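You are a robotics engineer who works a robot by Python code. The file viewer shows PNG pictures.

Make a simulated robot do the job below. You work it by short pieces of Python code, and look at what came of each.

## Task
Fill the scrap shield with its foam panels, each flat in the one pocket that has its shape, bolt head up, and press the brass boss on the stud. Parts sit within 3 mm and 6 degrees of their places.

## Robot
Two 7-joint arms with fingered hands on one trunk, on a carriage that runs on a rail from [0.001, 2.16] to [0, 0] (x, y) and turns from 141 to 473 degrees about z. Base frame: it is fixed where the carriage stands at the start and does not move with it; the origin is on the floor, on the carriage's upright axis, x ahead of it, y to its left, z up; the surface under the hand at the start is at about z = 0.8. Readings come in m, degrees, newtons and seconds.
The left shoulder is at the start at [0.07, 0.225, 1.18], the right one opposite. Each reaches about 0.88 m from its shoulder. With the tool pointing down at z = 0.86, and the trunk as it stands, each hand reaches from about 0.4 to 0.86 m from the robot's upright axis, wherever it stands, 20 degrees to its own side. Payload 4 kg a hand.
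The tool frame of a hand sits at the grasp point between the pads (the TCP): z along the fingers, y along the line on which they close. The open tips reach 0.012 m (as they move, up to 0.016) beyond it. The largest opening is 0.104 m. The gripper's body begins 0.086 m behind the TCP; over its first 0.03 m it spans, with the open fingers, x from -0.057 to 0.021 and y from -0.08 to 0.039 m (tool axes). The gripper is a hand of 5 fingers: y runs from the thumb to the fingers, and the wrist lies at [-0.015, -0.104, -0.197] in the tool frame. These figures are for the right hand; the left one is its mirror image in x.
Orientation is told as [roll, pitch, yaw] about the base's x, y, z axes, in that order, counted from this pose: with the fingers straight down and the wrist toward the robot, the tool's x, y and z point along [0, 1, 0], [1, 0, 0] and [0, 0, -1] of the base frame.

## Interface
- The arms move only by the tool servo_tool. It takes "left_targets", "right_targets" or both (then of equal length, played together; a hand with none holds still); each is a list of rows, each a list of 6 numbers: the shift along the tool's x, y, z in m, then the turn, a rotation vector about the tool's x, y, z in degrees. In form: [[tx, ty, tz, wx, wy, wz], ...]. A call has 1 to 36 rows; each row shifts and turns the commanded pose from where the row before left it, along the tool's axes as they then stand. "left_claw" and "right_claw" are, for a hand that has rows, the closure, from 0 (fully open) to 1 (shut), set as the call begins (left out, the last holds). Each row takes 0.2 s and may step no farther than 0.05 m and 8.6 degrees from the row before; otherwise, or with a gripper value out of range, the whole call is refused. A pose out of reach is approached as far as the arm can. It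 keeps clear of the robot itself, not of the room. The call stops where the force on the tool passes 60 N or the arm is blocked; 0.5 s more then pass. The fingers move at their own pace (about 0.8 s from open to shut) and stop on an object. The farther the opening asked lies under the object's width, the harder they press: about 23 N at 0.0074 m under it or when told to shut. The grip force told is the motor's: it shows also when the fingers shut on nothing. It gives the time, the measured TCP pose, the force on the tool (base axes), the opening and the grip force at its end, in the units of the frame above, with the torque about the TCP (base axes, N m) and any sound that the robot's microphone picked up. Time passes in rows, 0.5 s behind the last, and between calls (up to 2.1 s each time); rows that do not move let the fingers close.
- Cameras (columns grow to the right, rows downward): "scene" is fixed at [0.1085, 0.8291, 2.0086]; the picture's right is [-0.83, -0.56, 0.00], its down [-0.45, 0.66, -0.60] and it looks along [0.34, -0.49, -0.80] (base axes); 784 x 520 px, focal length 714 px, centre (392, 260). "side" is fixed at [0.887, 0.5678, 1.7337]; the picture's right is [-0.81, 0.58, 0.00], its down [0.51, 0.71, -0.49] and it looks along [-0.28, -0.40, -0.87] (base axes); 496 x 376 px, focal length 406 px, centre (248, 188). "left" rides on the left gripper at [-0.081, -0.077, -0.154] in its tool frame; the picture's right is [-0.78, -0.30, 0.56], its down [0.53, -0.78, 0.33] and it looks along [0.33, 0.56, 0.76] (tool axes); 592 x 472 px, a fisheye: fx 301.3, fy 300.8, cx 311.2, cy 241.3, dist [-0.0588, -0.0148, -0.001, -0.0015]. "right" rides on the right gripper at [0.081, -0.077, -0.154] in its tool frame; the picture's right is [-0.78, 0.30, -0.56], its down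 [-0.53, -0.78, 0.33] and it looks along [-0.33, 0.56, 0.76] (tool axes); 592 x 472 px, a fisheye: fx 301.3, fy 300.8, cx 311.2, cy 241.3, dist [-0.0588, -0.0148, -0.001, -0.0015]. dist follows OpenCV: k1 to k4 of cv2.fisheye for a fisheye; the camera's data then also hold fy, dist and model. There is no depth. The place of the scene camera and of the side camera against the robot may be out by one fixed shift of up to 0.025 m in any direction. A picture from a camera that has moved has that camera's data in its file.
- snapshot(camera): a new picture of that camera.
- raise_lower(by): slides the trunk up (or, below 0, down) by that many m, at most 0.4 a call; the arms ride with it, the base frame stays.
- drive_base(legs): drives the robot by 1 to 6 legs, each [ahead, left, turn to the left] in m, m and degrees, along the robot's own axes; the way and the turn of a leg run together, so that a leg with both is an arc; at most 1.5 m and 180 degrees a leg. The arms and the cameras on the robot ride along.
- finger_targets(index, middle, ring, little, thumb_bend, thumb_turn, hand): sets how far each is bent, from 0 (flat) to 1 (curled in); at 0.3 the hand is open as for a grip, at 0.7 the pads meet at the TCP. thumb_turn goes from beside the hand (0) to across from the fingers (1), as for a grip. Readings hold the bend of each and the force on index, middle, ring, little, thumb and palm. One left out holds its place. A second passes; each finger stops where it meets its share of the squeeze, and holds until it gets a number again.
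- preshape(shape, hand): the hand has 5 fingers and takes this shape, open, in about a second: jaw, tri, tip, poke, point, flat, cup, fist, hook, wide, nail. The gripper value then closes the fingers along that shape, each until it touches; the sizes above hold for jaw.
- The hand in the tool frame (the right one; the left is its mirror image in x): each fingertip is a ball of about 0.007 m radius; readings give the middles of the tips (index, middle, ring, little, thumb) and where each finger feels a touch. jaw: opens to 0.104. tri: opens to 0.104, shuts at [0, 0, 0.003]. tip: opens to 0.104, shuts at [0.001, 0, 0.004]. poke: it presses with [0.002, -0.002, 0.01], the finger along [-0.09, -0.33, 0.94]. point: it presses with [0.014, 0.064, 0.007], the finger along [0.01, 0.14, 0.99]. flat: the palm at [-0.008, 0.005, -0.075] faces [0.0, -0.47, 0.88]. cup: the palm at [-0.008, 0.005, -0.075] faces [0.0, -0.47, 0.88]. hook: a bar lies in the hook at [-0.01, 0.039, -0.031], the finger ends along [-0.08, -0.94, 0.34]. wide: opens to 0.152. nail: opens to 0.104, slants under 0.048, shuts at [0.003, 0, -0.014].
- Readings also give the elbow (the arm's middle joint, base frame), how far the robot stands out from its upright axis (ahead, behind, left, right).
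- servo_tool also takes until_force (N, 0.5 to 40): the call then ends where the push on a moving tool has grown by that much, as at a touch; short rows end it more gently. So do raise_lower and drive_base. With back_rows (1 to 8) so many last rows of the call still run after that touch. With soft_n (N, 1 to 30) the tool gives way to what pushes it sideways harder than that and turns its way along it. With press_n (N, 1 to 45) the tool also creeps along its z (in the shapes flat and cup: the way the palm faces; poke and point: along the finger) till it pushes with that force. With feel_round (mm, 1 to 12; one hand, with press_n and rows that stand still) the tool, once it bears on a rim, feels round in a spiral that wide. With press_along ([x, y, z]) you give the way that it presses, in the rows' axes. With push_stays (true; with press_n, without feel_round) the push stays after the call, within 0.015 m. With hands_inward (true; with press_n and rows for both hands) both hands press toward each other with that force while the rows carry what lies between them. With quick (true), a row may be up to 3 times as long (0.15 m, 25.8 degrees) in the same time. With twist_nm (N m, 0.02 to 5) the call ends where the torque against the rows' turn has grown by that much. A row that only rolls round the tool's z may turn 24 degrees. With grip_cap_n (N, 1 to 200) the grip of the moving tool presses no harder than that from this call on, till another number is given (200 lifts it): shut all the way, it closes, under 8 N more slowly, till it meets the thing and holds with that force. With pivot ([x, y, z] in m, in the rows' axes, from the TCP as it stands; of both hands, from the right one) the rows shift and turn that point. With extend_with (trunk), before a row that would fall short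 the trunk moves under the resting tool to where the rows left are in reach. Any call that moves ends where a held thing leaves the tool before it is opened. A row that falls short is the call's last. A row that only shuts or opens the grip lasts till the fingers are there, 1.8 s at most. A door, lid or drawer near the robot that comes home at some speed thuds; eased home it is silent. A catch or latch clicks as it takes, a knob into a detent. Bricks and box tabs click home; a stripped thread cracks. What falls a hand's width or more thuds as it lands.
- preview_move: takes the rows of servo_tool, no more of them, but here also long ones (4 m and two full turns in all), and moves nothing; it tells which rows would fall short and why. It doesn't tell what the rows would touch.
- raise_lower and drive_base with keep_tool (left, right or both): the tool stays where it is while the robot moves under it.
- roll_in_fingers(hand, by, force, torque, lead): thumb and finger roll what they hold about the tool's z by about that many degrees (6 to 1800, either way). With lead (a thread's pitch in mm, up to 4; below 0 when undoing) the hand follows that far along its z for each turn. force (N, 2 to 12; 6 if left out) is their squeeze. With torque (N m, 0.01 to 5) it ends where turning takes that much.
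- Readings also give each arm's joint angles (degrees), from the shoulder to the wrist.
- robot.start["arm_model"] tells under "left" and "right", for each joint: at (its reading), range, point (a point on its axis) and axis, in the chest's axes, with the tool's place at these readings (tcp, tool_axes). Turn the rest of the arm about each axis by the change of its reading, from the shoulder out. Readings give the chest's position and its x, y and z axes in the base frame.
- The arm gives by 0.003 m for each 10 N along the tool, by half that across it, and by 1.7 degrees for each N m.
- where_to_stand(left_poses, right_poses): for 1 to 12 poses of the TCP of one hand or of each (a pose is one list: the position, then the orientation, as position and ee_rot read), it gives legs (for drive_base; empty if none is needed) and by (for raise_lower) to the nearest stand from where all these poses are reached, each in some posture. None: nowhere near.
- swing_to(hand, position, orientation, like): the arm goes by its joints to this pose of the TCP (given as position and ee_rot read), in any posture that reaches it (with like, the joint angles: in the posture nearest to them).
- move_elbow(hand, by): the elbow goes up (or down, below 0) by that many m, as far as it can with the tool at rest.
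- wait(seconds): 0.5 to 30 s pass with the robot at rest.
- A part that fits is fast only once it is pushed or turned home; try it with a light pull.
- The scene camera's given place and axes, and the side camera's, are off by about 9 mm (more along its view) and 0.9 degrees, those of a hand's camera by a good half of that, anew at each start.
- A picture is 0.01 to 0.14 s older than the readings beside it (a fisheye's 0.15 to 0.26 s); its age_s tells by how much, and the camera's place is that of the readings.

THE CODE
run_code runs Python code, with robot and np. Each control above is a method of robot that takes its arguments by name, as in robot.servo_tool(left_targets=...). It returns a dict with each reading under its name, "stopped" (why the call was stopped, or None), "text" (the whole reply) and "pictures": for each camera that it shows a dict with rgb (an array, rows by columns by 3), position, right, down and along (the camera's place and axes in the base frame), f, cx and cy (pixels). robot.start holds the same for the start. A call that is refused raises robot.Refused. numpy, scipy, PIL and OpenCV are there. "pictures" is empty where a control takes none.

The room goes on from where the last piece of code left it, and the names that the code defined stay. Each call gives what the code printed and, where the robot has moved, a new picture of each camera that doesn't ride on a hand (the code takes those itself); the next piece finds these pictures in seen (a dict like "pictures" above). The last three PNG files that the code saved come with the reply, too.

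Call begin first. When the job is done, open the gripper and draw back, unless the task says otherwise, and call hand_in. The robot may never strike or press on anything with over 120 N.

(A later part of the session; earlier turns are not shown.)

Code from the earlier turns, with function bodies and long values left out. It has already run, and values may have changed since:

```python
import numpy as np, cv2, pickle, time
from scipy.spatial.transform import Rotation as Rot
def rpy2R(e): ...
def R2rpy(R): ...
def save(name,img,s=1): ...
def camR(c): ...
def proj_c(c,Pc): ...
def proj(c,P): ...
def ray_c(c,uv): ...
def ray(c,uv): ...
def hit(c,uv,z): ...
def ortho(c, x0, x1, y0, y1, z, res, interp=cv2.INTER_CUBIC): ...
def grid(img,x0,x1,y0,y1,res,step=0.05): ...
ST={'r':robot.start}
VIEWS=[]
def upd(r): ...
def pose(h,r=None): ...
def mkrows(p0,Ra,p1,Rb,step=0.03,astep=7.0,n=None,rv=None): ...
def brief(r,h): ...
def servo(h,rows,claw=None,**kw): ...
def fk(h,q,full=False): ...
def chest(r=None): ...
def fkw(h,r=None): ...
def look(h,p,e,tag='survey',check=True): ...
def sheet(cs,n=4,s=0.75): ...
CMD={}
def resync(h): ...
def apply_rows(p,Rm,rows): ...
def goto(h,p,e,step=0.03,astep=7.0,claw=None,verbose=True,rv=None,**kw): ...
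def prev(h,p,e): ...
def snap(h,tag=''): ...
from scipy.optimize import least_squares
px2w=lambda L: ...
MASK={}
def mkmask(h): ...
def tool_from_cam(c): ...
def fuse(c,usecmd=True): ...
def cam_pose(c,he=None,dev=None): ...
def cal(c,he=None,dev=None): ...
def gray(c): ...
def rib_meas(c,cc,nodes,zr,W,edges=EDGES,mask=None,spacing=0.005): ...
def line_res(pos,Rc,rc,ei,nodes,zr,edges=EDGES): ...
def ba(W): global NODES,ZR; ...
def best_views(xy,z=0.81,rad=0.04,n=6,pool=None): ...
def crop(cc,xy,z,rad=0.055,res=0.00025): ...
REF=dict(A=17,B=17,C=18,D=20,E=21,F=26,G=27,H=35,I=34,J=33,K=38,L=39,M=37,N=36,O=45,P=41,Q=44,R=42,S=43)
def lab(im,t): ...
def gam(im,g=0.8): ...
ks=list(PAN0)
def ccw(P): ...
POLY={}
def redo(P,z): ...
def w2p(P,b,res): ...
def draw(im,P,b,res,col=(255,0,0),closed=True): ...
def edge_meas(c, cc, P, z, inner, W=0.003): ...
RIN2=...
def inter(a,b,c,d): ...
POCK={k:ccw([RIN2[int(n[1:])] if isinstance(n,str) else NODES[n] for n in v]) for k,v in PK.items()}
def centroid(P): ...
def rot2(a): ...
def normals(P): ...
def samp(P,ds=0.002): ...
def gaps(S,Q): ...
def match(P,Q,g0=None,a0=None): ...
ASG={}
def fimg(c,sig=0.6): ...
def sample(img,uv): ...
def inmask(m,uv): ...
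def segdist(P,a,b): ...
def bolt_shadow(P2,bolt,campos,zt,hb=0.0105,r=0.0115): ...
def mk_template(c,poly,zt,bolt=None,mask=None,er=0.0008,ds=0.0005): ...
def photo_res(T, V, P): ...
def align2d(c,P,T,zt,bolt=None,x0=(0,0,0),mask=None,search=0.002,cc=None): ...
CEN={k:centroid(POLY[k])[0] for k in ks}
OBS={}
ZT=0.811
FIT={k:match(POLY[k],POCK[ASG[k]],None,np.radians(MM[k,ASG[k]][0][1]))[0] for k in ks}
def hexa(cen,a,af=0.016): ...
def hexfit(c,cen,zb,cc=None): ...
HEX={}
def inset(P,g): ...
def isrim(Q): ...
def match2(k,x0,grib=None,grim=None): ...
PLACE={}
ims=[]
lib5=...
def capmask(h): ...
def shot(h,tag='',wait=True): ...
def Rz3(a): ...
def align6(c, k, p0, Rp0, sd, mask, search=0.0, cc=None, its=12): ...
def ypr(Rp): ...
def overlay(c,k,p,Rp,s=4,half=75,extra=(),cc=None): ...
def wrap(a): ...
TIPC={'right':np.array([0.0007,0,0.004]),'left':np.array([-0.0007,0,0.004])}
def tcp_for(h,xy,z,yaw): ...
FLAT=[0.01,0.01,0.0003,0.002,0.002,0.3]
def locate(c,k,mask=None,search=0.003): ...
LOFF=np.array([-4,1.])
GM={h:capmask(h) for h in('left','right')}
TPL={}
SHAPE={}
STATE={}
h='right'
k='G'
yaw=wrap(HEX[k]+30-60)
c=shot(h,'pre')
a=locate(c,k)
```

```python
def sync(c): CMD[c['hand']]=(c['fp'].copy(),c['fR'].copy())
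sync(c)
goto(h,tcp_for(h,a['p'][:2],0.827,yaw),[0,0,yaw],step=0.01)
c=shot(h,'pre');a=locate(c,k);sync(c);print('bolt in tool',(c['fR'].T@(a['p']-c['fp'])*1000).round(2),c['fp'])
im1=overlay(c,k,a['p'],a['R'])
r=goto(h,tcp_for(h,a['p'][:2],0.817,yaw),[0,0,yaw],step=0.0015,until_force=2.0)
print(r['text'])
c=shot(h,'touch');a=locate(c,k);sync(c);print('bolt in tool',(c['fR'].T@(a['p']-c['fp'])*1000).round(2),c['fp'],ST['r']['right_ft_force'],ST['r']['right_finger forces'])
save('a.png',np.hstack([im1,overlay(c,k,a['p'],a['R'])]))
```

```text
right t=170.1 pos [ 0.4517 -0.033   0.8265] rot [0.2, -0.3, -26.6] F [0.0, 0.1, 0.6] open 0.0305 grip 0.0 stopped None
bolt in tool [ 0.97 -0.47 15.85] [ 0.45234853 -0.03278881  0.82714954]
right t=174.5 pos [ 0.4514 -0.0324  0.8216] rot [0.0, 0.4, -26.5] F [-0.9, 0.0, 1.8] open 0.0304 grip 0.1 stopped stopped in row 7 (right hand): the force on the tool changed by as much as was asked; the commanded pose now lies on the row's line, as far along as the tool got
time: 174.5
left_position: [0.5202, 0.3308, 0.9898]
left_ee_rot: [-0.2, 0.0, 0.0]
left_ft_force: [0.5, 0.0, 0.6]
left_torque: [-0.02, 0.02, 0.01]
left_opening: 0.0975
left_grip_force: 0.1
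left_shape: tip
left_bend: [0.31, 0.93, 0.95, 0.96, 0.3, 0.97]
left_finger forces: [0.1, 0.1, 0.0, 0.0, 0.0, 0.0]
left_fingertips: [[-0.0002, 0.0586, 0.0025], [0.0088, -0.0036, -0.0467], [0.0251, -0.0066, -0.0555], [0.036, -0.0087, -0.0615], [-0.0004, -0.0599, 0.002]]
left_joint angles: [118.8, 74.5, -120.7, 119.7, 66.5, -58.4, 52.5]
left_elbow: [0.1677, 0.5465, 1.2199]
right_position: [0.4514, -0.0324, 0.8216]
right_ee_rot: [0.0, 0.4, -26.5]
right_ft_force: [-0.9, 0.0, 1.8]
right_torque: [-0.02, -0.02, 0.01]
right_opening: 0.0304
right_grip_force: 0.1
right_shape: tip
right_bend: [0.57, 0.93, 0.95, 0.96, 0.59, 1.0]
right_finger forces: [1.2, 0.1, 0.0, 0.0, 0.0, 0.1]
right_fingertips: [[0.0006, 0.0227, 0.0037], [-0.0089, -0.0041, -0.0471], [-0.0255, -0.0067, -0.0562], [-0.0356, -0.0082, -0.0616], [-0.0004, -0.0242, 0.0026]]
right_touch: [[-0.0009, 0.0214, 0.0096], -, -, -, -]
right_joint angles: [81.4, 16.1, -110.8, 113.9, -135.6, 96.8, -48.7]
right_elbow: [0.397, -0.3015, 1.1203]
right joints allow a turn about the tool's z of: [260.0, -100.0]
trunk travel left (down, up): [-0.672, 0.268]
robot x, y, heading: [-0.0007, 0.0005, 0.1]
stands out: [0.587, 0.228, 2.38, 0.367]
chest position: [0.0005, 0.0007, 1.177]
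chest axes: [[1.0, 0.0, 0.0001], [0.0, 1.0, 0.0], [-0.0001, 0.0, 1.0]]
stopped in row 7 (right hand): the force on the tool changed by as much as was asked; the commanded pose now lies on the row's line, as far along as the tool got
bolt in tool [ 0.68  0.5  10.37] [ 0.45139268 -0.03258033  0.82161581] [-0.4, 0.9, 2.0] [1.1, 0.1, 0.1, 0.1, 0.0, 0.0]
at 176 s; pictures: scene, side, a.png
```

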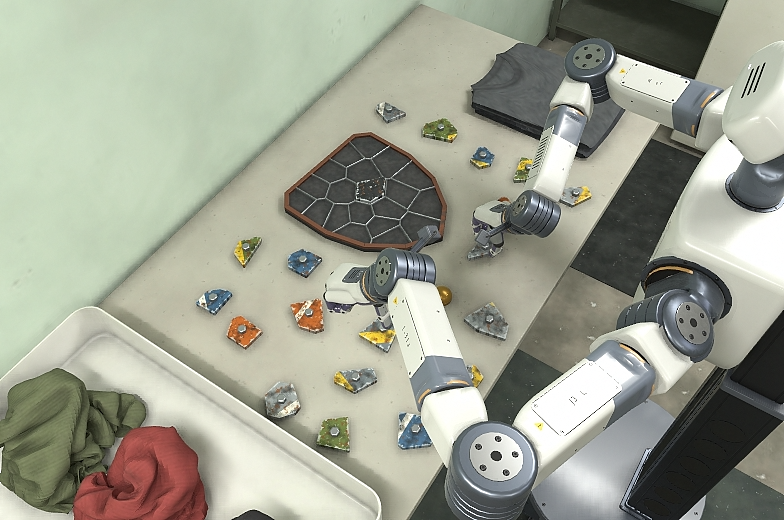

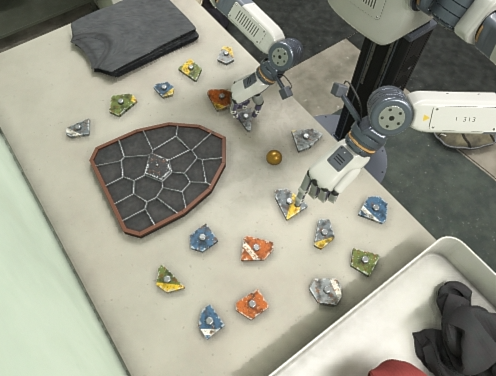

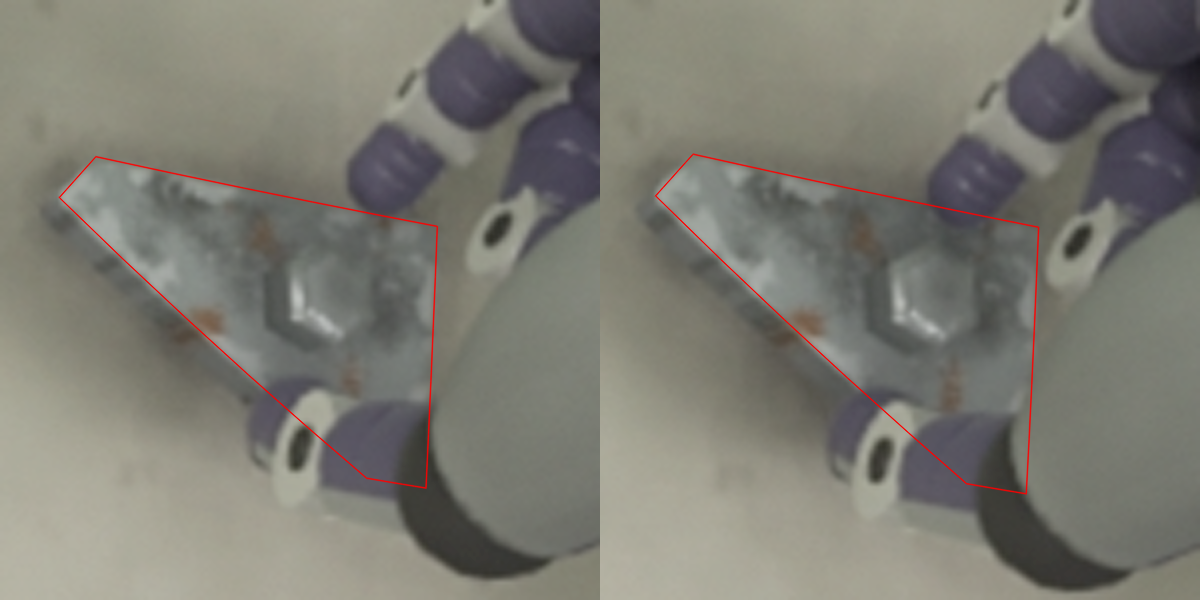

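```python
def rel(h,d,step=0.005,**kw):
    p,Rm=CMD[h];return goto(h,p+np.array(d),Rm,step=step,**kw)
rel(h,[0,0,0.0012])
r=servo(h,[[0]*6]*6,claw=1.0,grip_cap_n=8);brief(r,h);print(r['right_finger forces'],r['right_fingertips'],r.get('right_touch'))
c=shot(h,'grip');a=locate(c,k);sync(c);print('bolt in tool',(c['fR'].T@(a['p']-c['fp'])*1000).round(2),ypr(a['R']),a['err'])
im1=overlay(c,k,a['p'],a['R'])
INH=(c['fR'].T@(a['p']-c['fp']),c['fR'].T@a['R'])
rel(h,[0,0,0.03],step=0.006)
def inhand(c,k,inh,sd=(0.003,0.003,0.0007,0.1,0.1,0.2),search=0.0):
    a=align6(c,k,c['fp']+c['fR']@inh[0],c['fR']@inh[1],sd,GM[c['hand']],search)
    return a,(c['fR'].T@(a['p']-c['fp']),c['fR'].T@a['R'])
c=shot(h,'held');a,inh=inhand(c,k,INH);sync(c);print((inh[0]*1000).round(2),ypr(a['R']),a['err'],a['sd'],ST['r']['right_fingertips'],ST['r'].get('right_touch'))
save('a.png',np.hstack([im1,overlay(c,k,a['p'],a['R'])]))
```

```text
right t=178.4 pos [ 0.452  -0.0337  0.8218] rot [-0.1, 0.4, -26.5] F [-0.3, -0.3, -0.9] open 0.0309 grip 0.0 stopped None
right t=180.6 pos [ 0.4521 -0.0337  0.8219] rot [-0.1, 0.4, -26.5] F [-0.1, -0.3, 0.7] open 0.0216 grip 8.1 stopped None
[6.4, 0.0, 0.0, 0.1, 6.5, 0.0] [[-0.0008, 0.0186, 0.0032], [-0.0084, -0.0028, -0.058], [-0.0242, -0.006, -0.0639], [-0.0356, -0.0064, -0.0702], [0.0007, -0.0187, 0.0031]] [[-0.0051, 0.0203, 0.0107], None, None, None, [-0.0054, -0.019, 0.0118]]
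bolt in tool [-0.13 -1.84 11.05] (np.float64(-2.1333637507844316), np.float64(-0.03092062674661947), np.float64(-0.06962494596339541)) 4.130230427059477
right t=184.7 pos [ 0.4502 -0.0323  0.8525] rot [-0.1, 0.4, -26.5] F [0.6, 0.4, 0.0] open 0.0216 grip 8.2 stopped None
[-0.11 -2.07 10.61] (np.float64(-2.547806817270861), np.float64(-1.5996062383422929), np.float64(0.3054119282200379)) 5.103264817133213 [0.00013316 0.00023694 0.00045273 0.00907338 0.01250052 0.00424411] [[-0.0008, 0.0186, 0.0032], [-0.008, -0.002, -0.0597], [-0.0248, -0.0037, -0.0657], [-0.0375, -0.0055, -0.0708], [0.0007, -0.0187, 0.0031]] [[-0.0057, 0.0206, 0.011], None, None, None, [-0.005, -0.0199, 0.0121]]
at 186 s; pictures: scene, side, a.png
```

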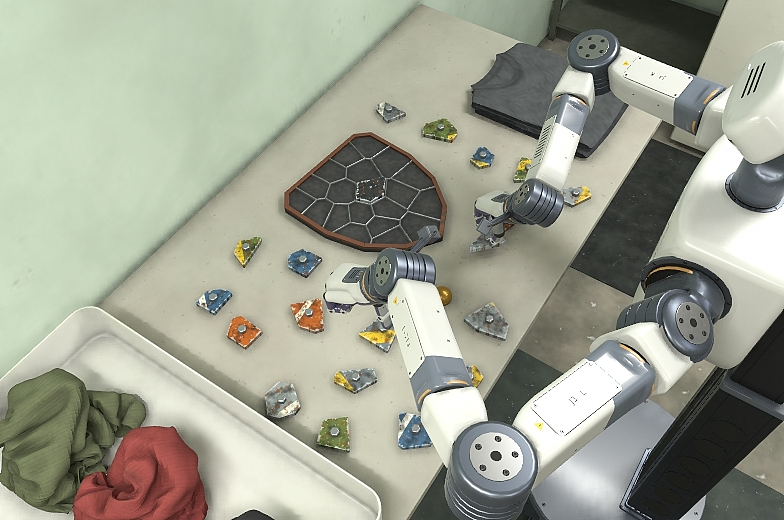

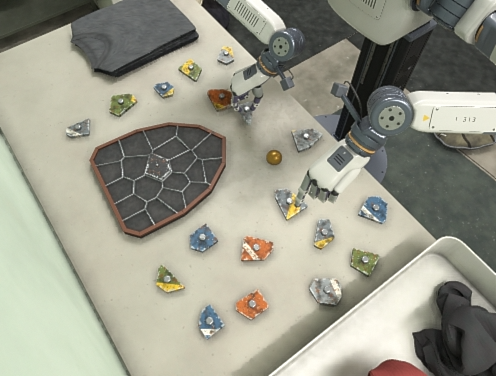

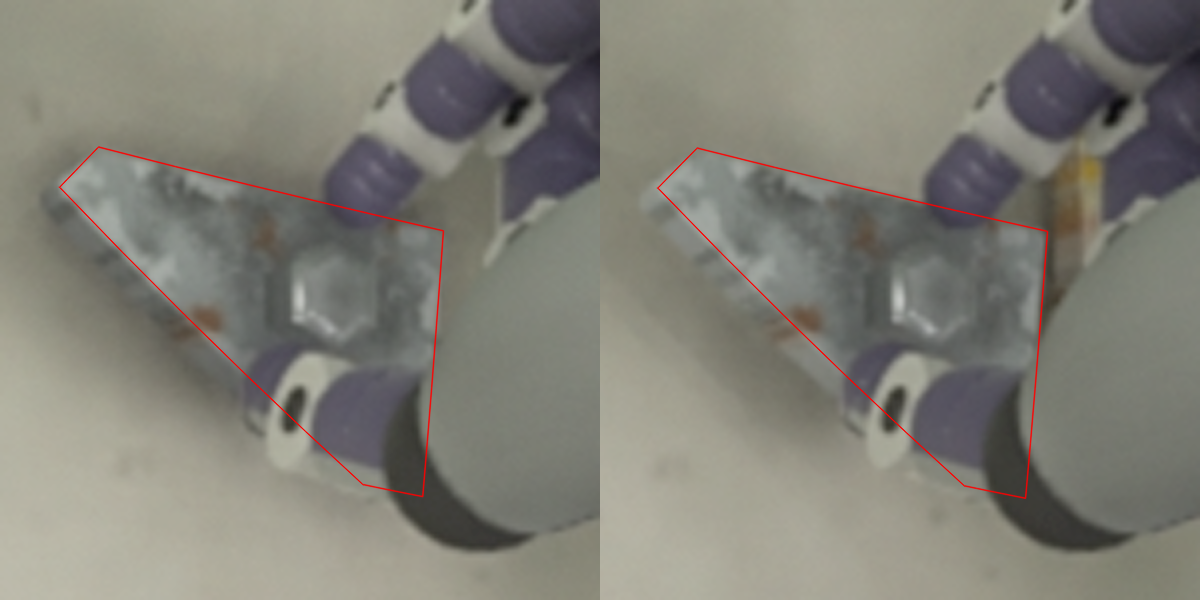

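```python
p,Rm=CMD[h]
goto(h,[p[0],p[1],0.826],Rm,step=0.008)
r=goto(h,[p[0],p[1],0.819],Rm,step=0.001,until_force=1.0)
r=servo(h,[[0]*6]*4,claw=0.7)
c=shot(h,'put');a=locate(c,k);sync(c);STATE[k]=(a['p'][:2],ypr(a['R'])[0]);print(STATE[k],'bolt in tool',(c['fR'].T@(a['p']-c['fp'])*1000).round(2))
goto(h,tcp_for(h,a['p'][:2],a['p'][2]+0.0135,yaw+STATE[k][1]),[0,0,yaw+STATE[k][1]])
c=shot(h,'pre');a=locate(c,k);sync(c);print('bolt in tool',(c['fR'].T@(a['p']-c['fp'])*1000).round(2))
r=servo(h,[[0]*6]*6,claw=1.0,grip_cap_n=8);brief(r,h);print(r['right_finger forces'],r['right_fingertips'],r.get('right_touch'))
c=shot(h,'grip');a=locate(c,k);sync(c);print('bolt in tool',(c['fR'].T@(a['p']-c['fp'])*1000).round(2),ypr(a['R']),a['err'])
save('a.png',overlay(c,k,a['p'],a['R'],s=6))
```

```text
right t=189.1 pos [ 0.451  -0.0328  0.8263] rot [-0.1, 0.4, -26.5] F [0.0, -0.5, -0.3] open 0.0216 grip 7.9 stopped None
right t=191.2 pos [ 0.4518 -0.0336  0.8228] rot [-0.1, 0.4, -26.5] F [0.2, 0.0, 0.4] open 0.0212 grip 8.3 stopped stopped in row 7 (right hand): the force on the tool changed by as much as was asked; the commanded pose now lies on the row's line, as far along as the tool got
(array([ 0.44936823, -0.03222274]), np.float64(-1.6758571086631995)) bolt in tool [-0.2  -2.46 10.79]
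right t=196.0 pos [ 0.4482 -0.0317  0.8247] rot [-0.3, -0.1, -28.5] F [-0.3, 0.5, -0.2] open 0.0312 grip 0.0 stopped None
bolt in tool [ 1.04  0.31 13.12]
right t=200.6 pos [ 0.4483 -0.0321  0.8245] rot [-0.3, -0.1, -28.5] F [0.9, 0.3, -0.1] open 0.0134 grip 7.9 stopped None
[7.9, 0.0, 0.0, 0.0, 7.8, 0.1] [[0.0011, 0.0128, 0.0031], [-0.0082, -0.0026, -0.0581], [-0.0246, -0.0062, -0.0658], [-0.0357, -0.006, -0.0701], [0.0, -0.0138, 0.0026]] [[0.0005, 0.0091, 0.0037], None, None, None, [0.0001, -0.0097, 0.004]]
bolt in tool [ 1.11 -0.6  12.79] (np.float64(-2.016796522614186), np.float64(-0.044555194764719294), np.float64(-0.04730236691096645)) 4.442849326080866
at 202 s; pictures: scene, side, a.png
```

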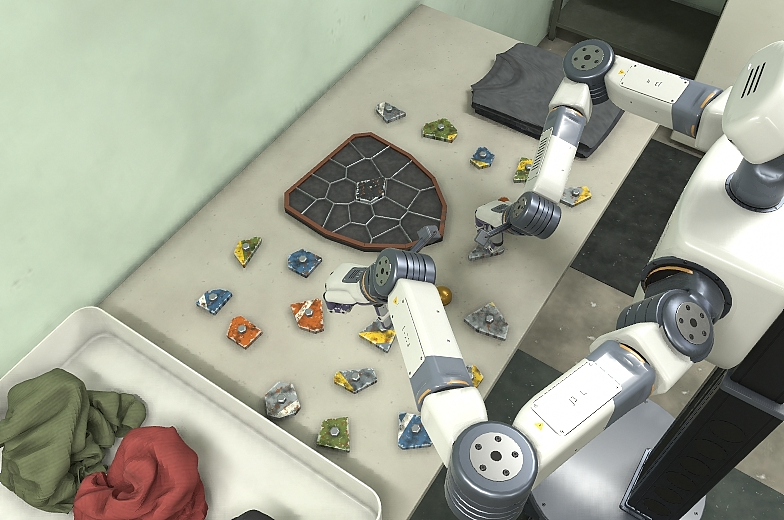

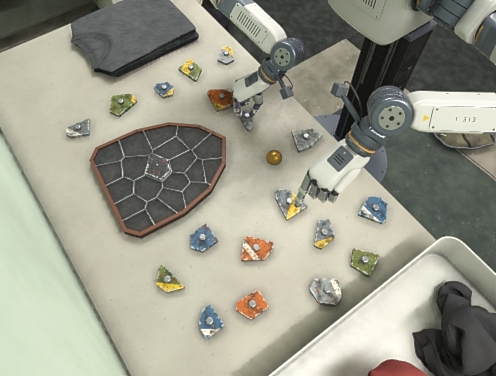

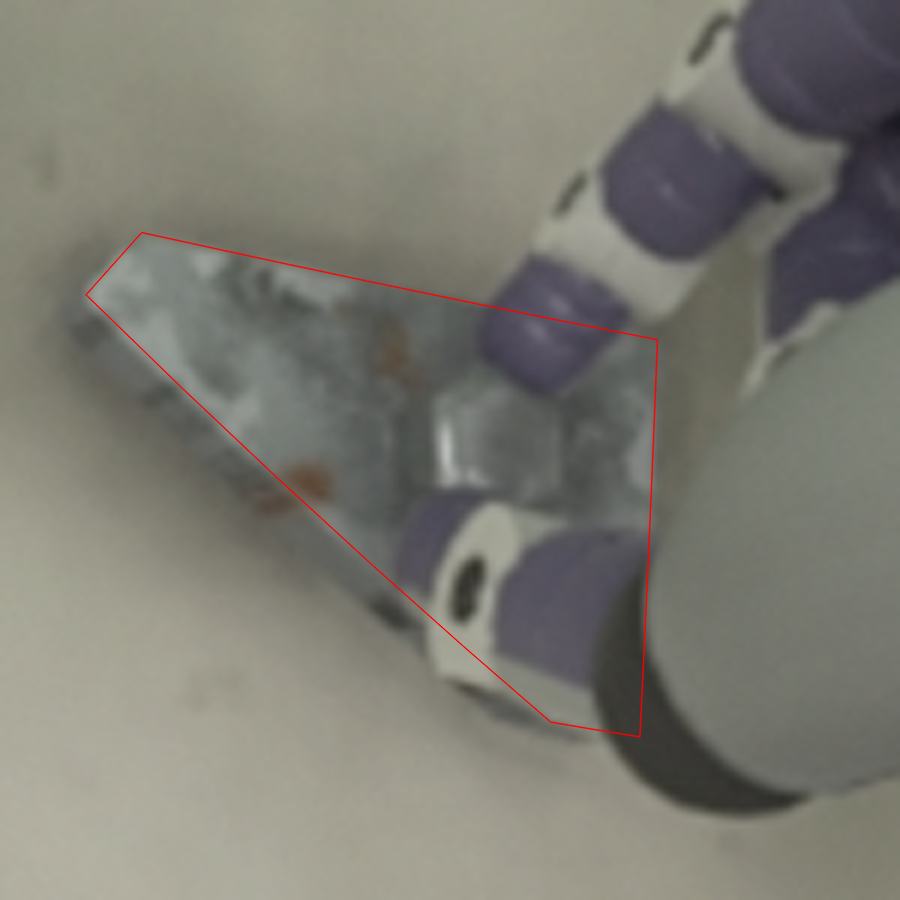

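```python
INH=(c['fR'].T@(a['p']-c['fp']),c['fR'].T@a['R'])
rel(h,[0,0,0.035],step=0.006)
c=shot(h,'held');a,inh=inhand(c,k,INH);sync(c);print((inh[0]*1000).round(2),ypr(a['R']),a['err'],a['sd'],ST['r']['right_fingertips'],ST['r'].get('right_touch'))
im1=overlay(c,k,a['p'],a['R'])
upd(robot.wait(seconds=3))
c=shot(h,'held');a,inh=inhand(c,k,inh);sync(c);print((inh[0]*1000).round(2),ypr(a['R']),a['err'],a['sd'],ST['r']['right_fingertips'],ST['r'].get('right_touch'))
save('a.png',np.hstack([im1,overlay(c,k,a['p'],a['R'])]))
```

```text
right t=205.4 pos [ 0.4484 -0.0334  0.8591] rot [-0.3, -0.1, -28.5] F [0.0, 0.1, -0.2] open 0.0125 grip 8.6 stopped None
[ 1.35  0.1  13.44] (np.float64(-4.219575878756743), np.float64(-0.8954726194529603), np.float64(-1.0390351369517323)) 6.014831057627609 [0.00012604 0.00025067 0.00044623 0.00713096 0.01239572 0.00347171] [[0.0011, 0.0128, 0.0031], [-0.0092, -0.0019, -0.0589], [-0.0252, -0.0039, -0.066], [-0.0377, -0.0048, -0.071], [0.0013, -0.0138, 0.0025]] [[-0.0003, 0.0099, 0.0038], None, None, None, [0.0015, -0.0089, 0.0051]]
[ 0.67  0.29 13.91] (np.float64(-3.1100881766168924), np.float64(-1.0680689609757383), np.float64(0.26421396655109075)) 5.7661059570763875 [0.00012248 0.00024758 0.0004415  0.0072685  0.01206976 0.00346473] [[0.0006, 0.0132, 0.0041], [-0.0092, -0.0019, -0.0589], [-0.0252, -0.0039, -0.066], [-0.0377, -0.0048, -0.071], [-0.0005, -0.0142, 0.0032]] [[0.0001, 0.0084, 0.0045], None, None, None, [0.0004, -0.0087, 0.0055]]
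at 212 s; pictures: scene, side, a.png
```

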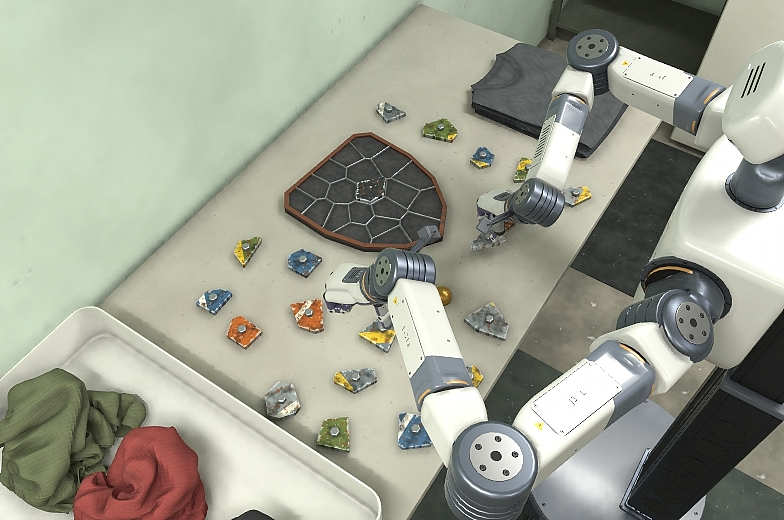

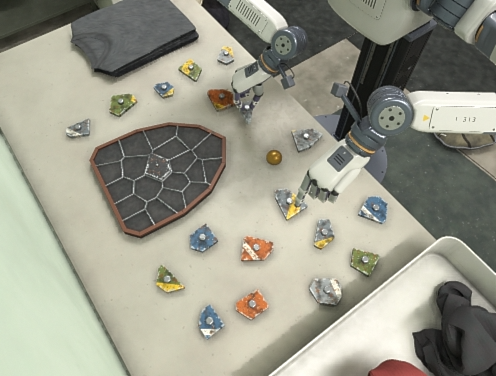

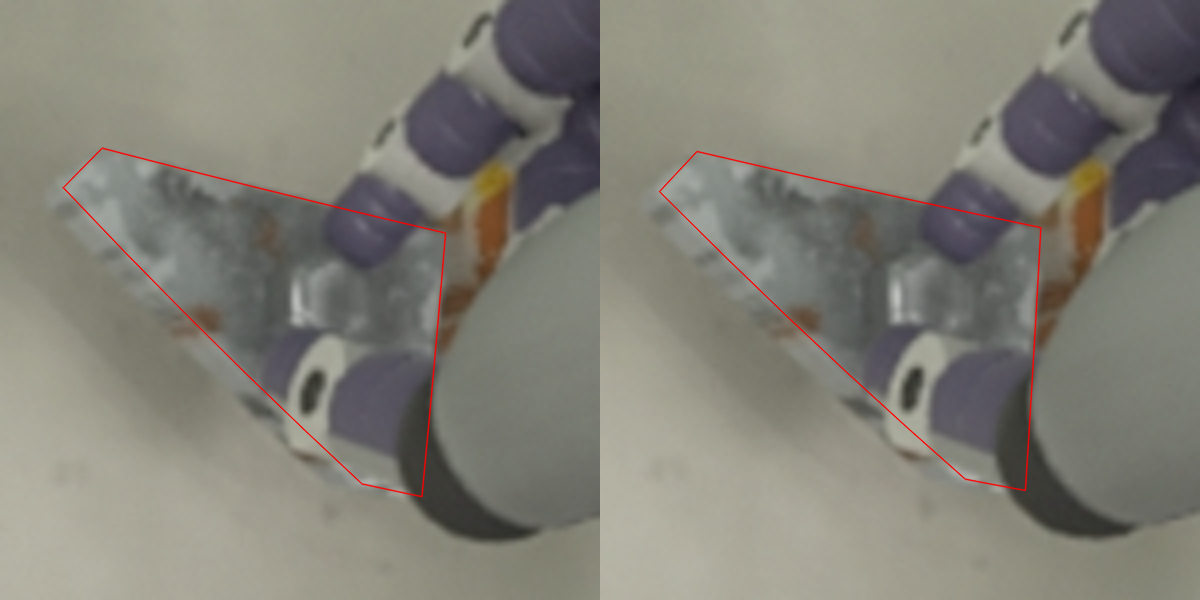

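```python
p,Rm=CMD[h]
goto(h,[p[0],p[1],0.830],Rm,step=0.008)
for i in range(4):
    c=shot(h,'held');a,inh=inhand(c,k,inh,sd=(0.003,0.003,0.002,0.1,0.1,0.2));sync(c);r=ST['r'];print(r['time'],(inh[0]*1000).round(2),np.round(ypr(a['R']),1),r['right_opening'],r['right_grip_force'],[r['right_fingertips'][j] for j in(0,4)],[r['right_touch'][j] for j in(0,4)] if 'right_touch' in r else None)
    upd(robot.wait(seconds=4))
```

```text
right t=215.1 pos [ 0.4481 -0.0329  0.8303] rot [-0.3, -0.1, -28.5] F [0.5, -0.6, -0.1] open 0.0111 grip 7.8 stopped None
215.8 [ 1.88 -0.78 13.13] [-4.7 -1.6 -7.3] 0.0121 8.0 [[-0.0004, 0.0131, 0.0038], [0.0014, -0.0139, 0.003]] [[-0.0006, 0.0095, 0.0032], [0.0008, -0.0089, 0.0046]]
222.3 [ 1.47 -0.84 13.12] [-3.  -1.7 -7.2] 0.0121 7.4 [[0.0018, 0.0129, 0.0047], [0.0, -0.014, 0.0023]] [[-0.0004, 0.0087, 0.0045], [0.0012, -0.0096, 0.0051]]
228.3 [ 1.51 -0.88 13.06] [-3.  -1.6 -7.2] 0.0121 8.2 [[0.0018, 0.0129, 0.0047], [0.0, -0.014, 0.0023]] [[0.0001, 0.0093, 0.0034], [0.0002, -0.0084, 0.0052]]
234.1 [ 1.5  -0.88 13.07] [-3.  -1.6 -7.2] 0.0121 8.1 [[0.0018, 0.0129, 0.0047], [0.0, -0.014, 0.0023]] [[0.0005, 0.0088, 0.0037], [0.0017, -0.0095, 0.0049]]
at 239 s; pictures: scene, side
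```

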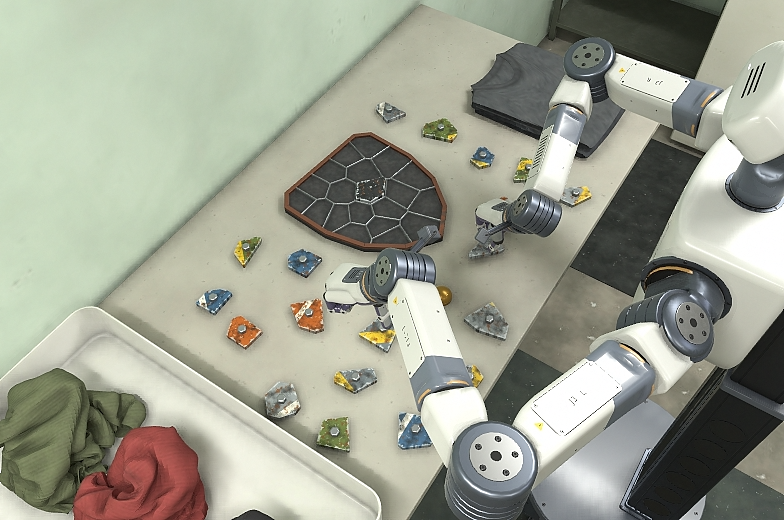

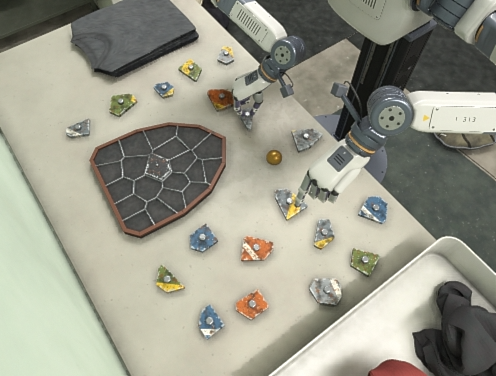

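```python
im0=overlay(c,k,a['p'],a['R'])
p,Rm=CMD[h]
r=goto(h,[p[0],p[1],0.820],Rm,step=0.001,until_force=1.0)
r=servo(h,[[0]*6]*4,claw=0.75)
rel(h,[0,0,0.02])
upd(robot.preshape(shape='nail',hand=h))
r=servo(h,[[0]*6]*5,claw=0.75);print(r['right_opening'],r['right_fingertips'])
def capmask_n(h):
    m=np.zeros((472,592),np.uint8)
    caps=[((329,258),14,(350,222),17),((324,267),14,(350,225),17),((350,222),17,(375,200),18),((340,283),12,(373,250),17),((306,324),14,(305,345),15),((310,313),14,(308,335),15),((294,355),17,(327,360),20),((300,343),17,(330,350),20),((352,343),40,(387,310),42)]
    for a,ra,b,rb in caps:
        for t in np.linspace(0,1,20):
            p=np.array(a)*(1-t)+np.array(b)*t
            if h=='left': p=np.array([622.4-p[0],p[1]])+LOFF
            cv2.circle(m,(int(round(p[0])),int(round(p[1]))),int(round(ra*(1-t)+rb*t))+2,1,-1)
    base=MASK[h].copy()
    X=np.arange(592)[None,:]+np.zeros((472,1));Y=np.arange(472)[:,None]+np.zeros((1,592))
    if h=='right': base[(X<372)&(X>230)&(Y>180)&(Y<430)]=True
    else: base[(X>250)&(X<392)&(Y>180)&(Y<430)]=True
    return base&(m==0)
GMT=GM;GMN={hh:capmask_n(hh) for hh in('left','right')};GM=GMN
c=shot(h,'pre');a=locate(c,k);sync(c);STATE[k]=(a['p'][:2],ypr(a['R'])[0]);print(STATE[k],a['err'],'bolt in tool',(c['fR'].T@(a['p']-c['fp'])*1000).round(2))
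save('a.png',np.hstack([im0,overlay(dict(c,rgb=(c['rgb']*(0.6+0.4*GM[h][...,None])).astype(np.uint8)),k,a['p'],a['R'])]))
```

```text
right t=243.4 pos [ 0.4485 -0.0337  0.8254] rot [-0.3, -0.1, -28.5] F [0.3, -0.4, 1.2] open 0.012 grip 7.6 stopped stopped in row 8 (right hand): the force on the tool changed by as much as was asked; the commanded pose now lies on the row's line, as far along as the tool got
right t=247.1 pos [ 0.4479 -0.0328  0.845 ] rot [-0.3, -0.1, -28.5] F [0.5, 0.7, -0.1] open 0.0256 grip 0.1 stopped None
0.0254 [[0.0025, 0.02, -0.013], [-0.0093, -0.0042, -0.0472], [-0.025, -0.0069, -0.0552], [-0.0353, -0.0075, -0.061], [0.0024, -0.0212, -0.0138]]
(array([ 0.44858504, -0.03166978]), np.float64(-3.8561411096797054)) 3.2354596020580675 bolt in tool [ 1.29 -0.82 33.89]
at 252 s; pictures: scene, side, a.png
```

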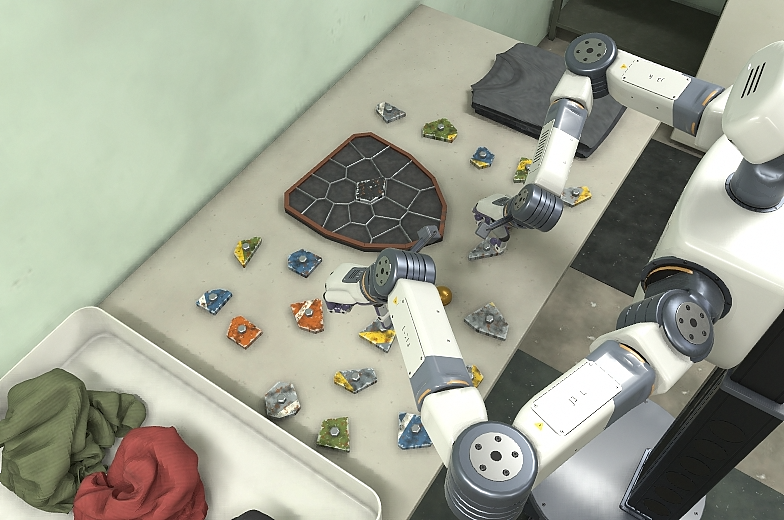

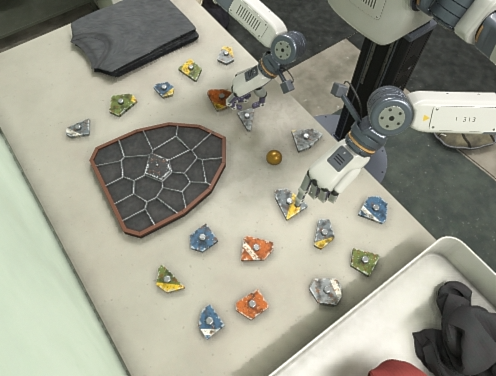

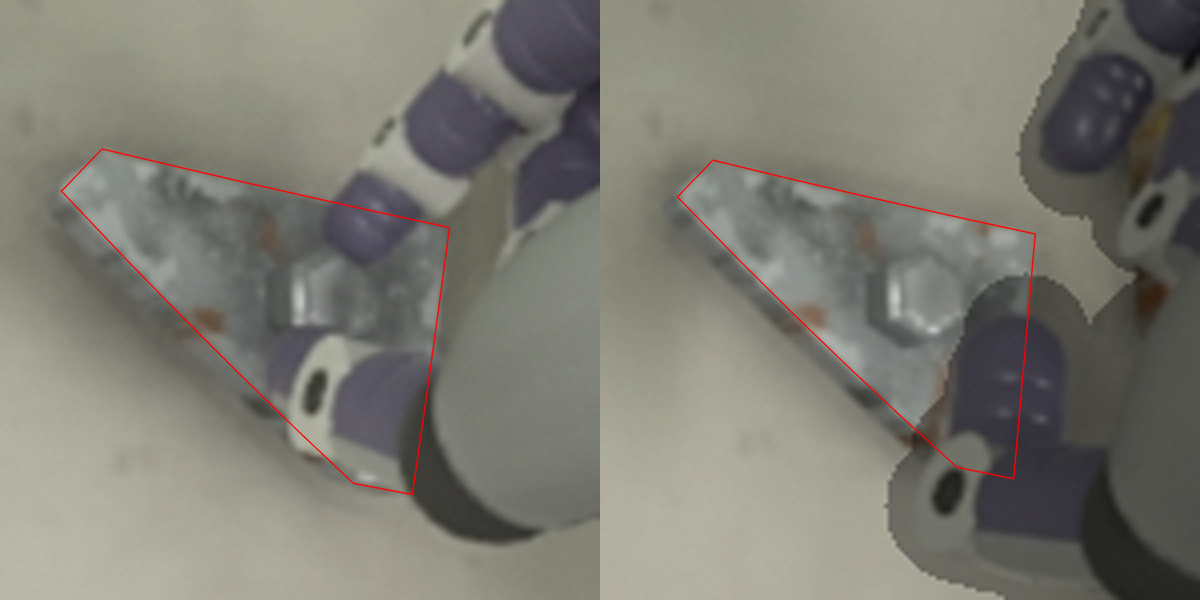

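```python
TIPC={'right':np.array([0.0022,-0.0005,-0.014]),'left':np.array([-0.0022,-0.0005,-0.014])}
yaw=wrap(HEX[k]+30-60+STATE[k][1])
goto(h,tcp_for(h,a['p'][:2],0.814,yaw),[0,0,yaw],step=0.008)
c=shot(h,'pre');a=locate(c,k);sync(c);print('bolt in tool',(c['fR'].T@(a['p']-c['fp'])*1000).round(2),c['fp'])
r=goto(h,tcp_for(h,a['p'][:2],0.801,yaw),[0,0,yaw],step=0.001,until_force=1.5)
print(r['right_finger forces'],r['right_fingertips'],r.get('right_touch'))
c=shot(h,'touch');a=locate(c,k);sync(c);print('bolt in tool',(c['fR'].T@(a['p']-c['fp'])*1000).round(2),c['fp'],ST['r']['right_ft_force'],ST['r']['right_finger forces'])
im0=overlay(c,k,a['p'],a['R'])
save('a.png',im0)
```

```text
right t=255.6 pos [ 0.4474 -0.0329  0.8148] rot [0.2, 0.1, -30.3] F [0.5, -0.7, -0.2] open 0.0254 grip 0.0 stopped None
bolt in tool [ 1.9  -0.2   3.16] [ 0.44762999 -0.03335134  0.81404445]
right t=261.5 pos [ 0.4486 -0.0328  0.8045] rot [0.3, 0.0, -30.3] F [-1.0, -0.7, 1.2] open 0.026 grip 0.0 stopped stopped in row 14 (right hand): the force on the tool changed by as much as was asked; the commanded pose now lies on the row's line, as far along as the tool got
[0.9, 0.1, 0.1, 0.0, 0.1, 0.0] [[0.0016, 0.0193, -0.0141], [-0.0093, -0.0042, -0.0472], [-0.025, -0.0069, -0.0552], [-0.0353, -0.0075, -0.061], [0.0018, -0.0214, -0.015]] [[0.0067, 0.0155, -0.0054], None, None, None, None]
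bolt in tool [ 1.76 -0.61 -7.17] [ 0.44837539 -0.03314057  0.80420048] [0.0, -0.3, -0.5] [0.0, 0.0, 0.0, 0.0, 0.1, 0.0]
at 263 s; pictures: scene, side, a.png
```

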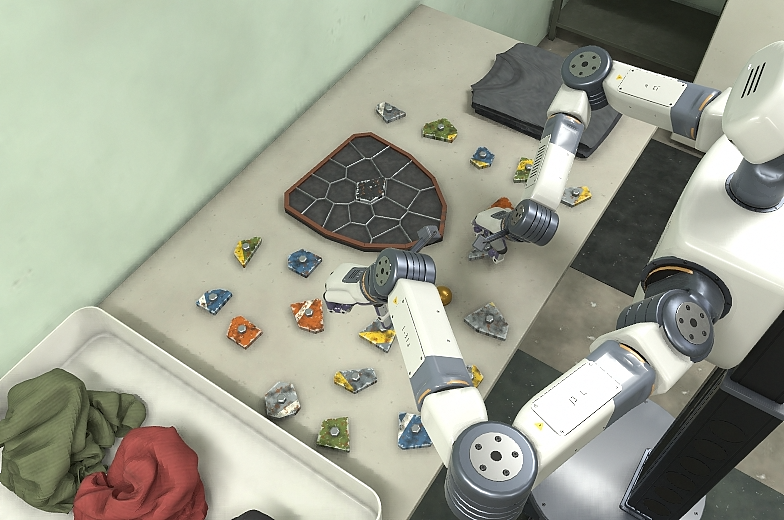

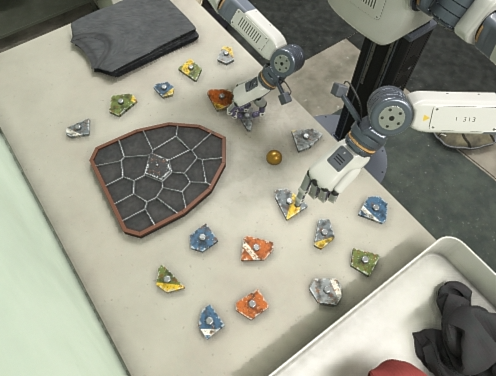

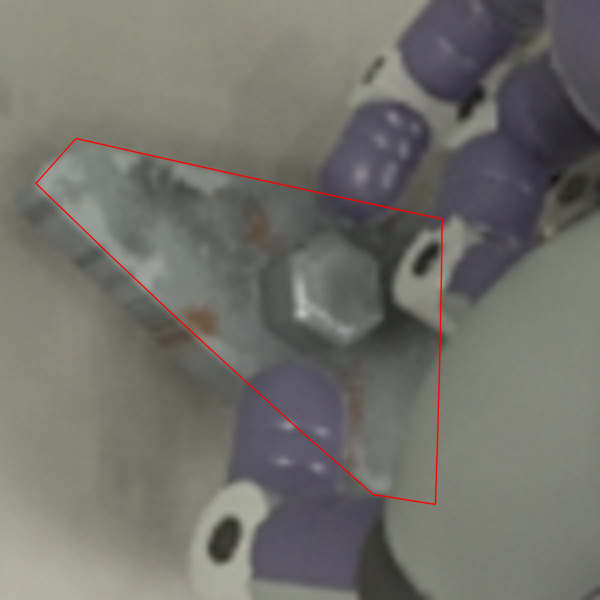

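```python
def fing(h,r=None):
    r=r or ST['r'];return r[h+'_opening'],r[h+'_grip_force'],[r[h+'_finger forces'][j] for j in(0,4)],[r[h+'_fingertips'][j] for j in(0,4)],[r[h+'_touch'][j] for j in(0,4)] if h+'_touch' in r else None
r=servo(h,[[0]*6]*6,claw=1.0,grip_cap_n=8,press_n=2);brief(r,h);print(fing(h))
c=shot(h,'grip');a=locate(c,k);sync(c);print('bolt in tool',(c['fR'].T@(a['p']-c['fp'])*1000).round(2),ypr(a['R']),a['err'])
im0=overlay(c,k,a['p'],a['R'])
inh=(c['fR'].T@(a['p']-c['fp']),c['fR'].T@a['R'])
rel(h,[0,0,0.012],step=0.004)
for i in range(4):
    c=shot(h,'held');a,inh=inhand(c,k,inh,sd=(0.003,0.003,0.002,0.1,0.1,0.2));sync(c);r=ST['r'];print(r['time'],(inh[0]*1000).round(2),np.round(ypr(a['R']),1),round(a['err'],1),fing(h))
    rel(h,[0,0,0.008],verbose=False)
save('a.png',np.hstack([im0,overlay(c,k,a['p'],a['R'])]))
```

```text
right t=267.6 pos [ 0.4481 -0.0317  0.8035] rot [0.3, 0.0, -30.3] F [0.6, 0.0, 2.6] open 0.0122 grip 8.2 stopped None
(0.0122, 8.2, [7.9, 7.7], [[0.0034, 0.0127, -0.0133], [0.003, -0.015, -0.0149]], [[0.002, 0.0081, -0.0098], [0.0015, -0.011, -0.0139]])
bolt in tool [ 1.47 -1.65 -7.16] (np.float64(-1.266271828516079), np.float64(0.013366324162805265), np.float64(-0.042092397000695135)) 4.211147522564451
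right t=271.5 pos [ 0.4471 -0.0344  0.8154] rot [0.3, 0.1, -30.3] F [-0.4, -0.4, 0.6] open 0.0118 grip 8.2 stopped None
272.2 [ 1.74 -1.68 -6.68] [-0.4  3.1  0.5] 5.2 (0.0118, 8.1, [7.1, 6.9], [[0.0034, 0.0127, -0.0133], [0.003, -0.015, -0.0149]], [[0.0019, 0.0078, -0.0106], [0.0015, -0.0093, -0.0139]])
275.3 [ 1.19 -1.55 -6.24] [-3.1  2.3  2.8] 5.5 (0.0118, 8.0, [7.4, 7.4], [[0.0034, 0.0127, -0.0133], [0.003, -0.015, -0.0149]], [[0.0023, 0.0077, -0.0096], [0.001, -0.0095, -0.0133]])
278.4 [ 0.97 -1.33 -5.74] [-4.5  2.2  4.3] 6.2 (0.0119, 8.8, [7.4, 7.4], [[0.0034, 0.0127, -0.0133], [0.003, -0.015, -0.0149]], [[0.0019, 0.0078, -0.01], [0.0025, -0.0097, -0.0131]])
281.5 [ 0.32 -1.29 -5.72] [-1.3  2.4  6.7] 6.0 (0.0118, 7.9, [8.1, 7.9], [[0.0034, 0.0127, -0.0133], [0.0021, -0.016, -0.0146]], [[0.001, 0.0081, -0.0104], [0.001, -0.0092, -0.0131]])
at 284 s; pictures: scene, side, a.png
```

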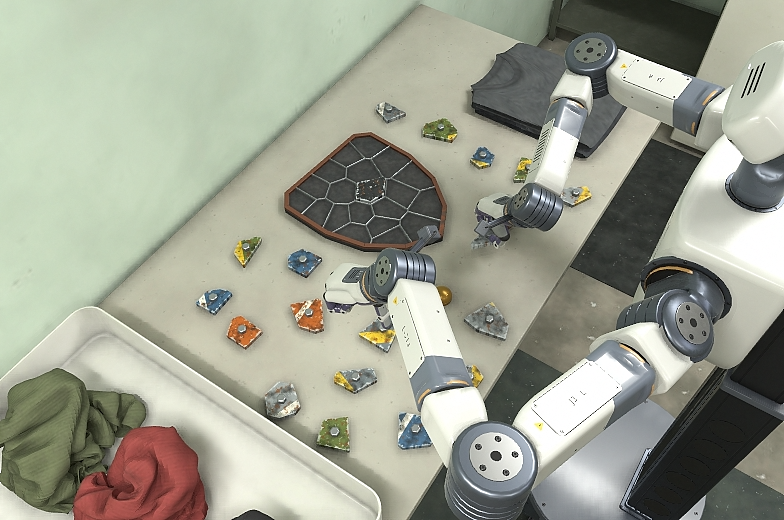

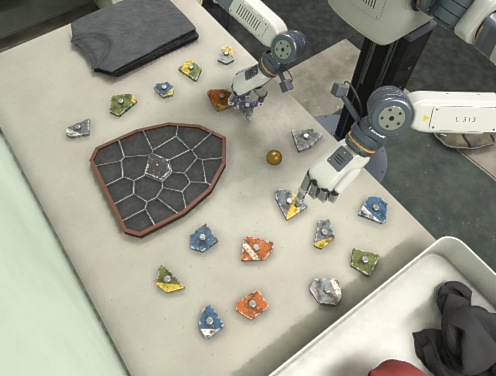

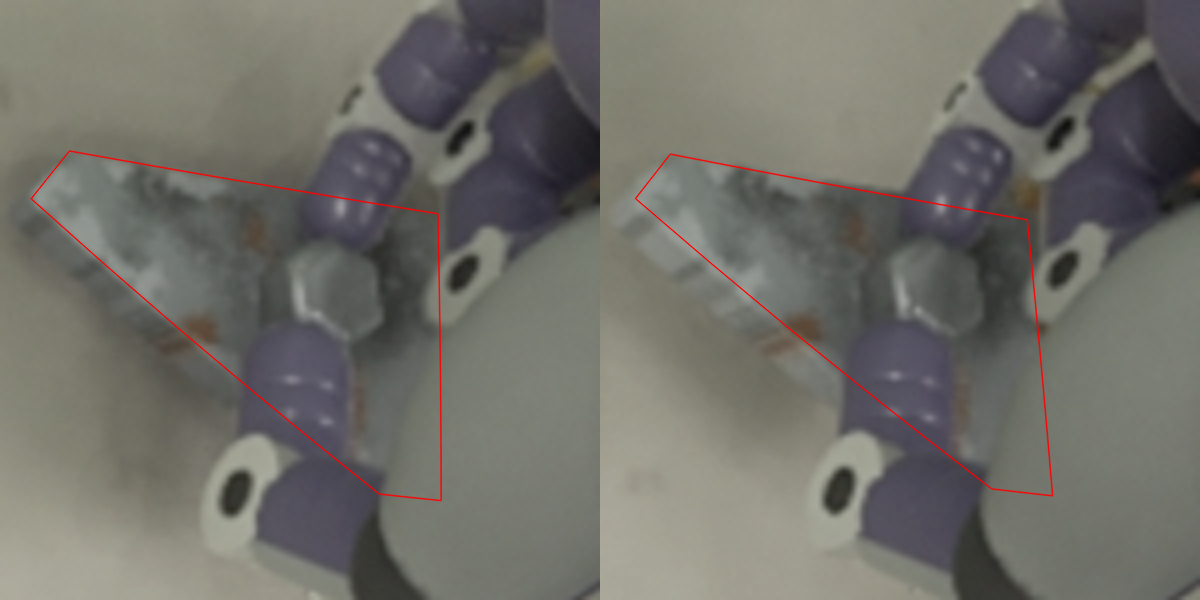

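```python
def retemplate(c,k,p,Rp,er=0.0005,ds=0.0005):
    cc=cal(c);poly=SHAPE[k];lo=poly.min(0);hi=poly.max(0)
    X,Y=np.meshgrid(np.arange(lo[0],hi[0],ds),np.arange(lo[1],hi[1],ds));P=np.c_[X.ravel(),Y.ravel()];P=P[gaps(P,poly)>er]
    Pw=np.c_[P,np.zeros(len(P))]@Rp.T+p;uv=proj(cc,Pw)
    ok=inmask(GM[c['hand']],uv)&~bolt_shadow(Pw[:,:2],p[:2],cc['position'],p[2])
    return P[ok],sample(fimg(c),uv[ok])
def test_seq(cg,cs):
    a=locate(cg,k);inh0=(cg['fR'].T@(a['p']-cg['fp']),cg['fR'].T@a['R'])
    TPL[k+'g']=retemplate(cg,k,a['p'],a['R']);print('grip',(inh0[0]*1000).round(2),np.round(ypr(a['R']),1))
    for c in cs:
        a,inh=inhand(c,k+'g',inh0,sd=(0.003,0.003,0.001,0.05,0.05,0.2));print(c['id'],(inh[0]*1000).round(2),np.round(ypr(a['R']),1),round(a['err'],1))
print([(c['id'],c['tag']) for c in VIEWS[57:]])
gs=[c for c in VIEWS if c['tag']=='grip']
GM=GMT;test_seq(gs[1],[c for c in VIEWS[gs[1]['id']:gs[2]['id']] if c['tag']=='held'])
GM=GMN;test_seq(gs[2],[c for c in VIEWS[gs[2]['id']:] if c['tag']=='held'])
save('a.png',sheet([gam(c['rgb'][240:350,230:360]) for c in VIEWS[gs[2]['id']:]],3,4))
```

```text
[(57, 'shape'), (58, 'shape'), (59, 'shape'), (60, 'shape'), (61, 'pre'), (62, 'pre'), (63, 'touch'), (64, 'grip'), (65, 'held'), (66, 'put'), (67, 'pre'), (68, 'grip'), (69, 'held'), (70, 'held'), (71, 'held'), (72, 'held'), (73, 'held'), (74, 'held'), (75, 'pre'), (76, 'pre'), (77, 'touch'), (78, 'grip'), (79, 'held'), (80, 'held'), (81, 'held'), (82, 'held')]
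grip [ 1.11 -0.59 12.79] [-2. -0. -0.]
69 [ 1.61 -0.12 13.18] [-4.1 -0.6 -2.4] 2.2
70 [ 0.9   0.11 13.65] [-2.9 -0.7 -0.8] 1.9
71 [ 1.65 -0.37 13.01] [-4.6 -0.2 -1.9] 1.5
72 [ 1.07 -0.34 13.31] [-3.2 -0.6 -1.4] 1.4
73 [ 1.11 -0.36 13.26] [-3.1 -0.6 -1.5] 1.4
74 [ 1.08 -0.33 13.32] [-3.1 -0.6 -1.4] 1.5
grip [ 1.47 -1.65 -7.16] [-1.3  0.  -0. ]
79 [ 1.47 -1.59 -6.79] [-1.2  1.4  1.4] 1.2
80 [ 1.36 -1.66 -6.7 ] [-3.1  0.7  1.1] 1.6
81 [ 1.47 -1.7  -6.65] [-4.1  1.   1.3] 1.9
82 [ 1.02 -1.59 -6.55] [-0.5  1.4  1.6] 1.9
at 284 s; pictures: a.png
```

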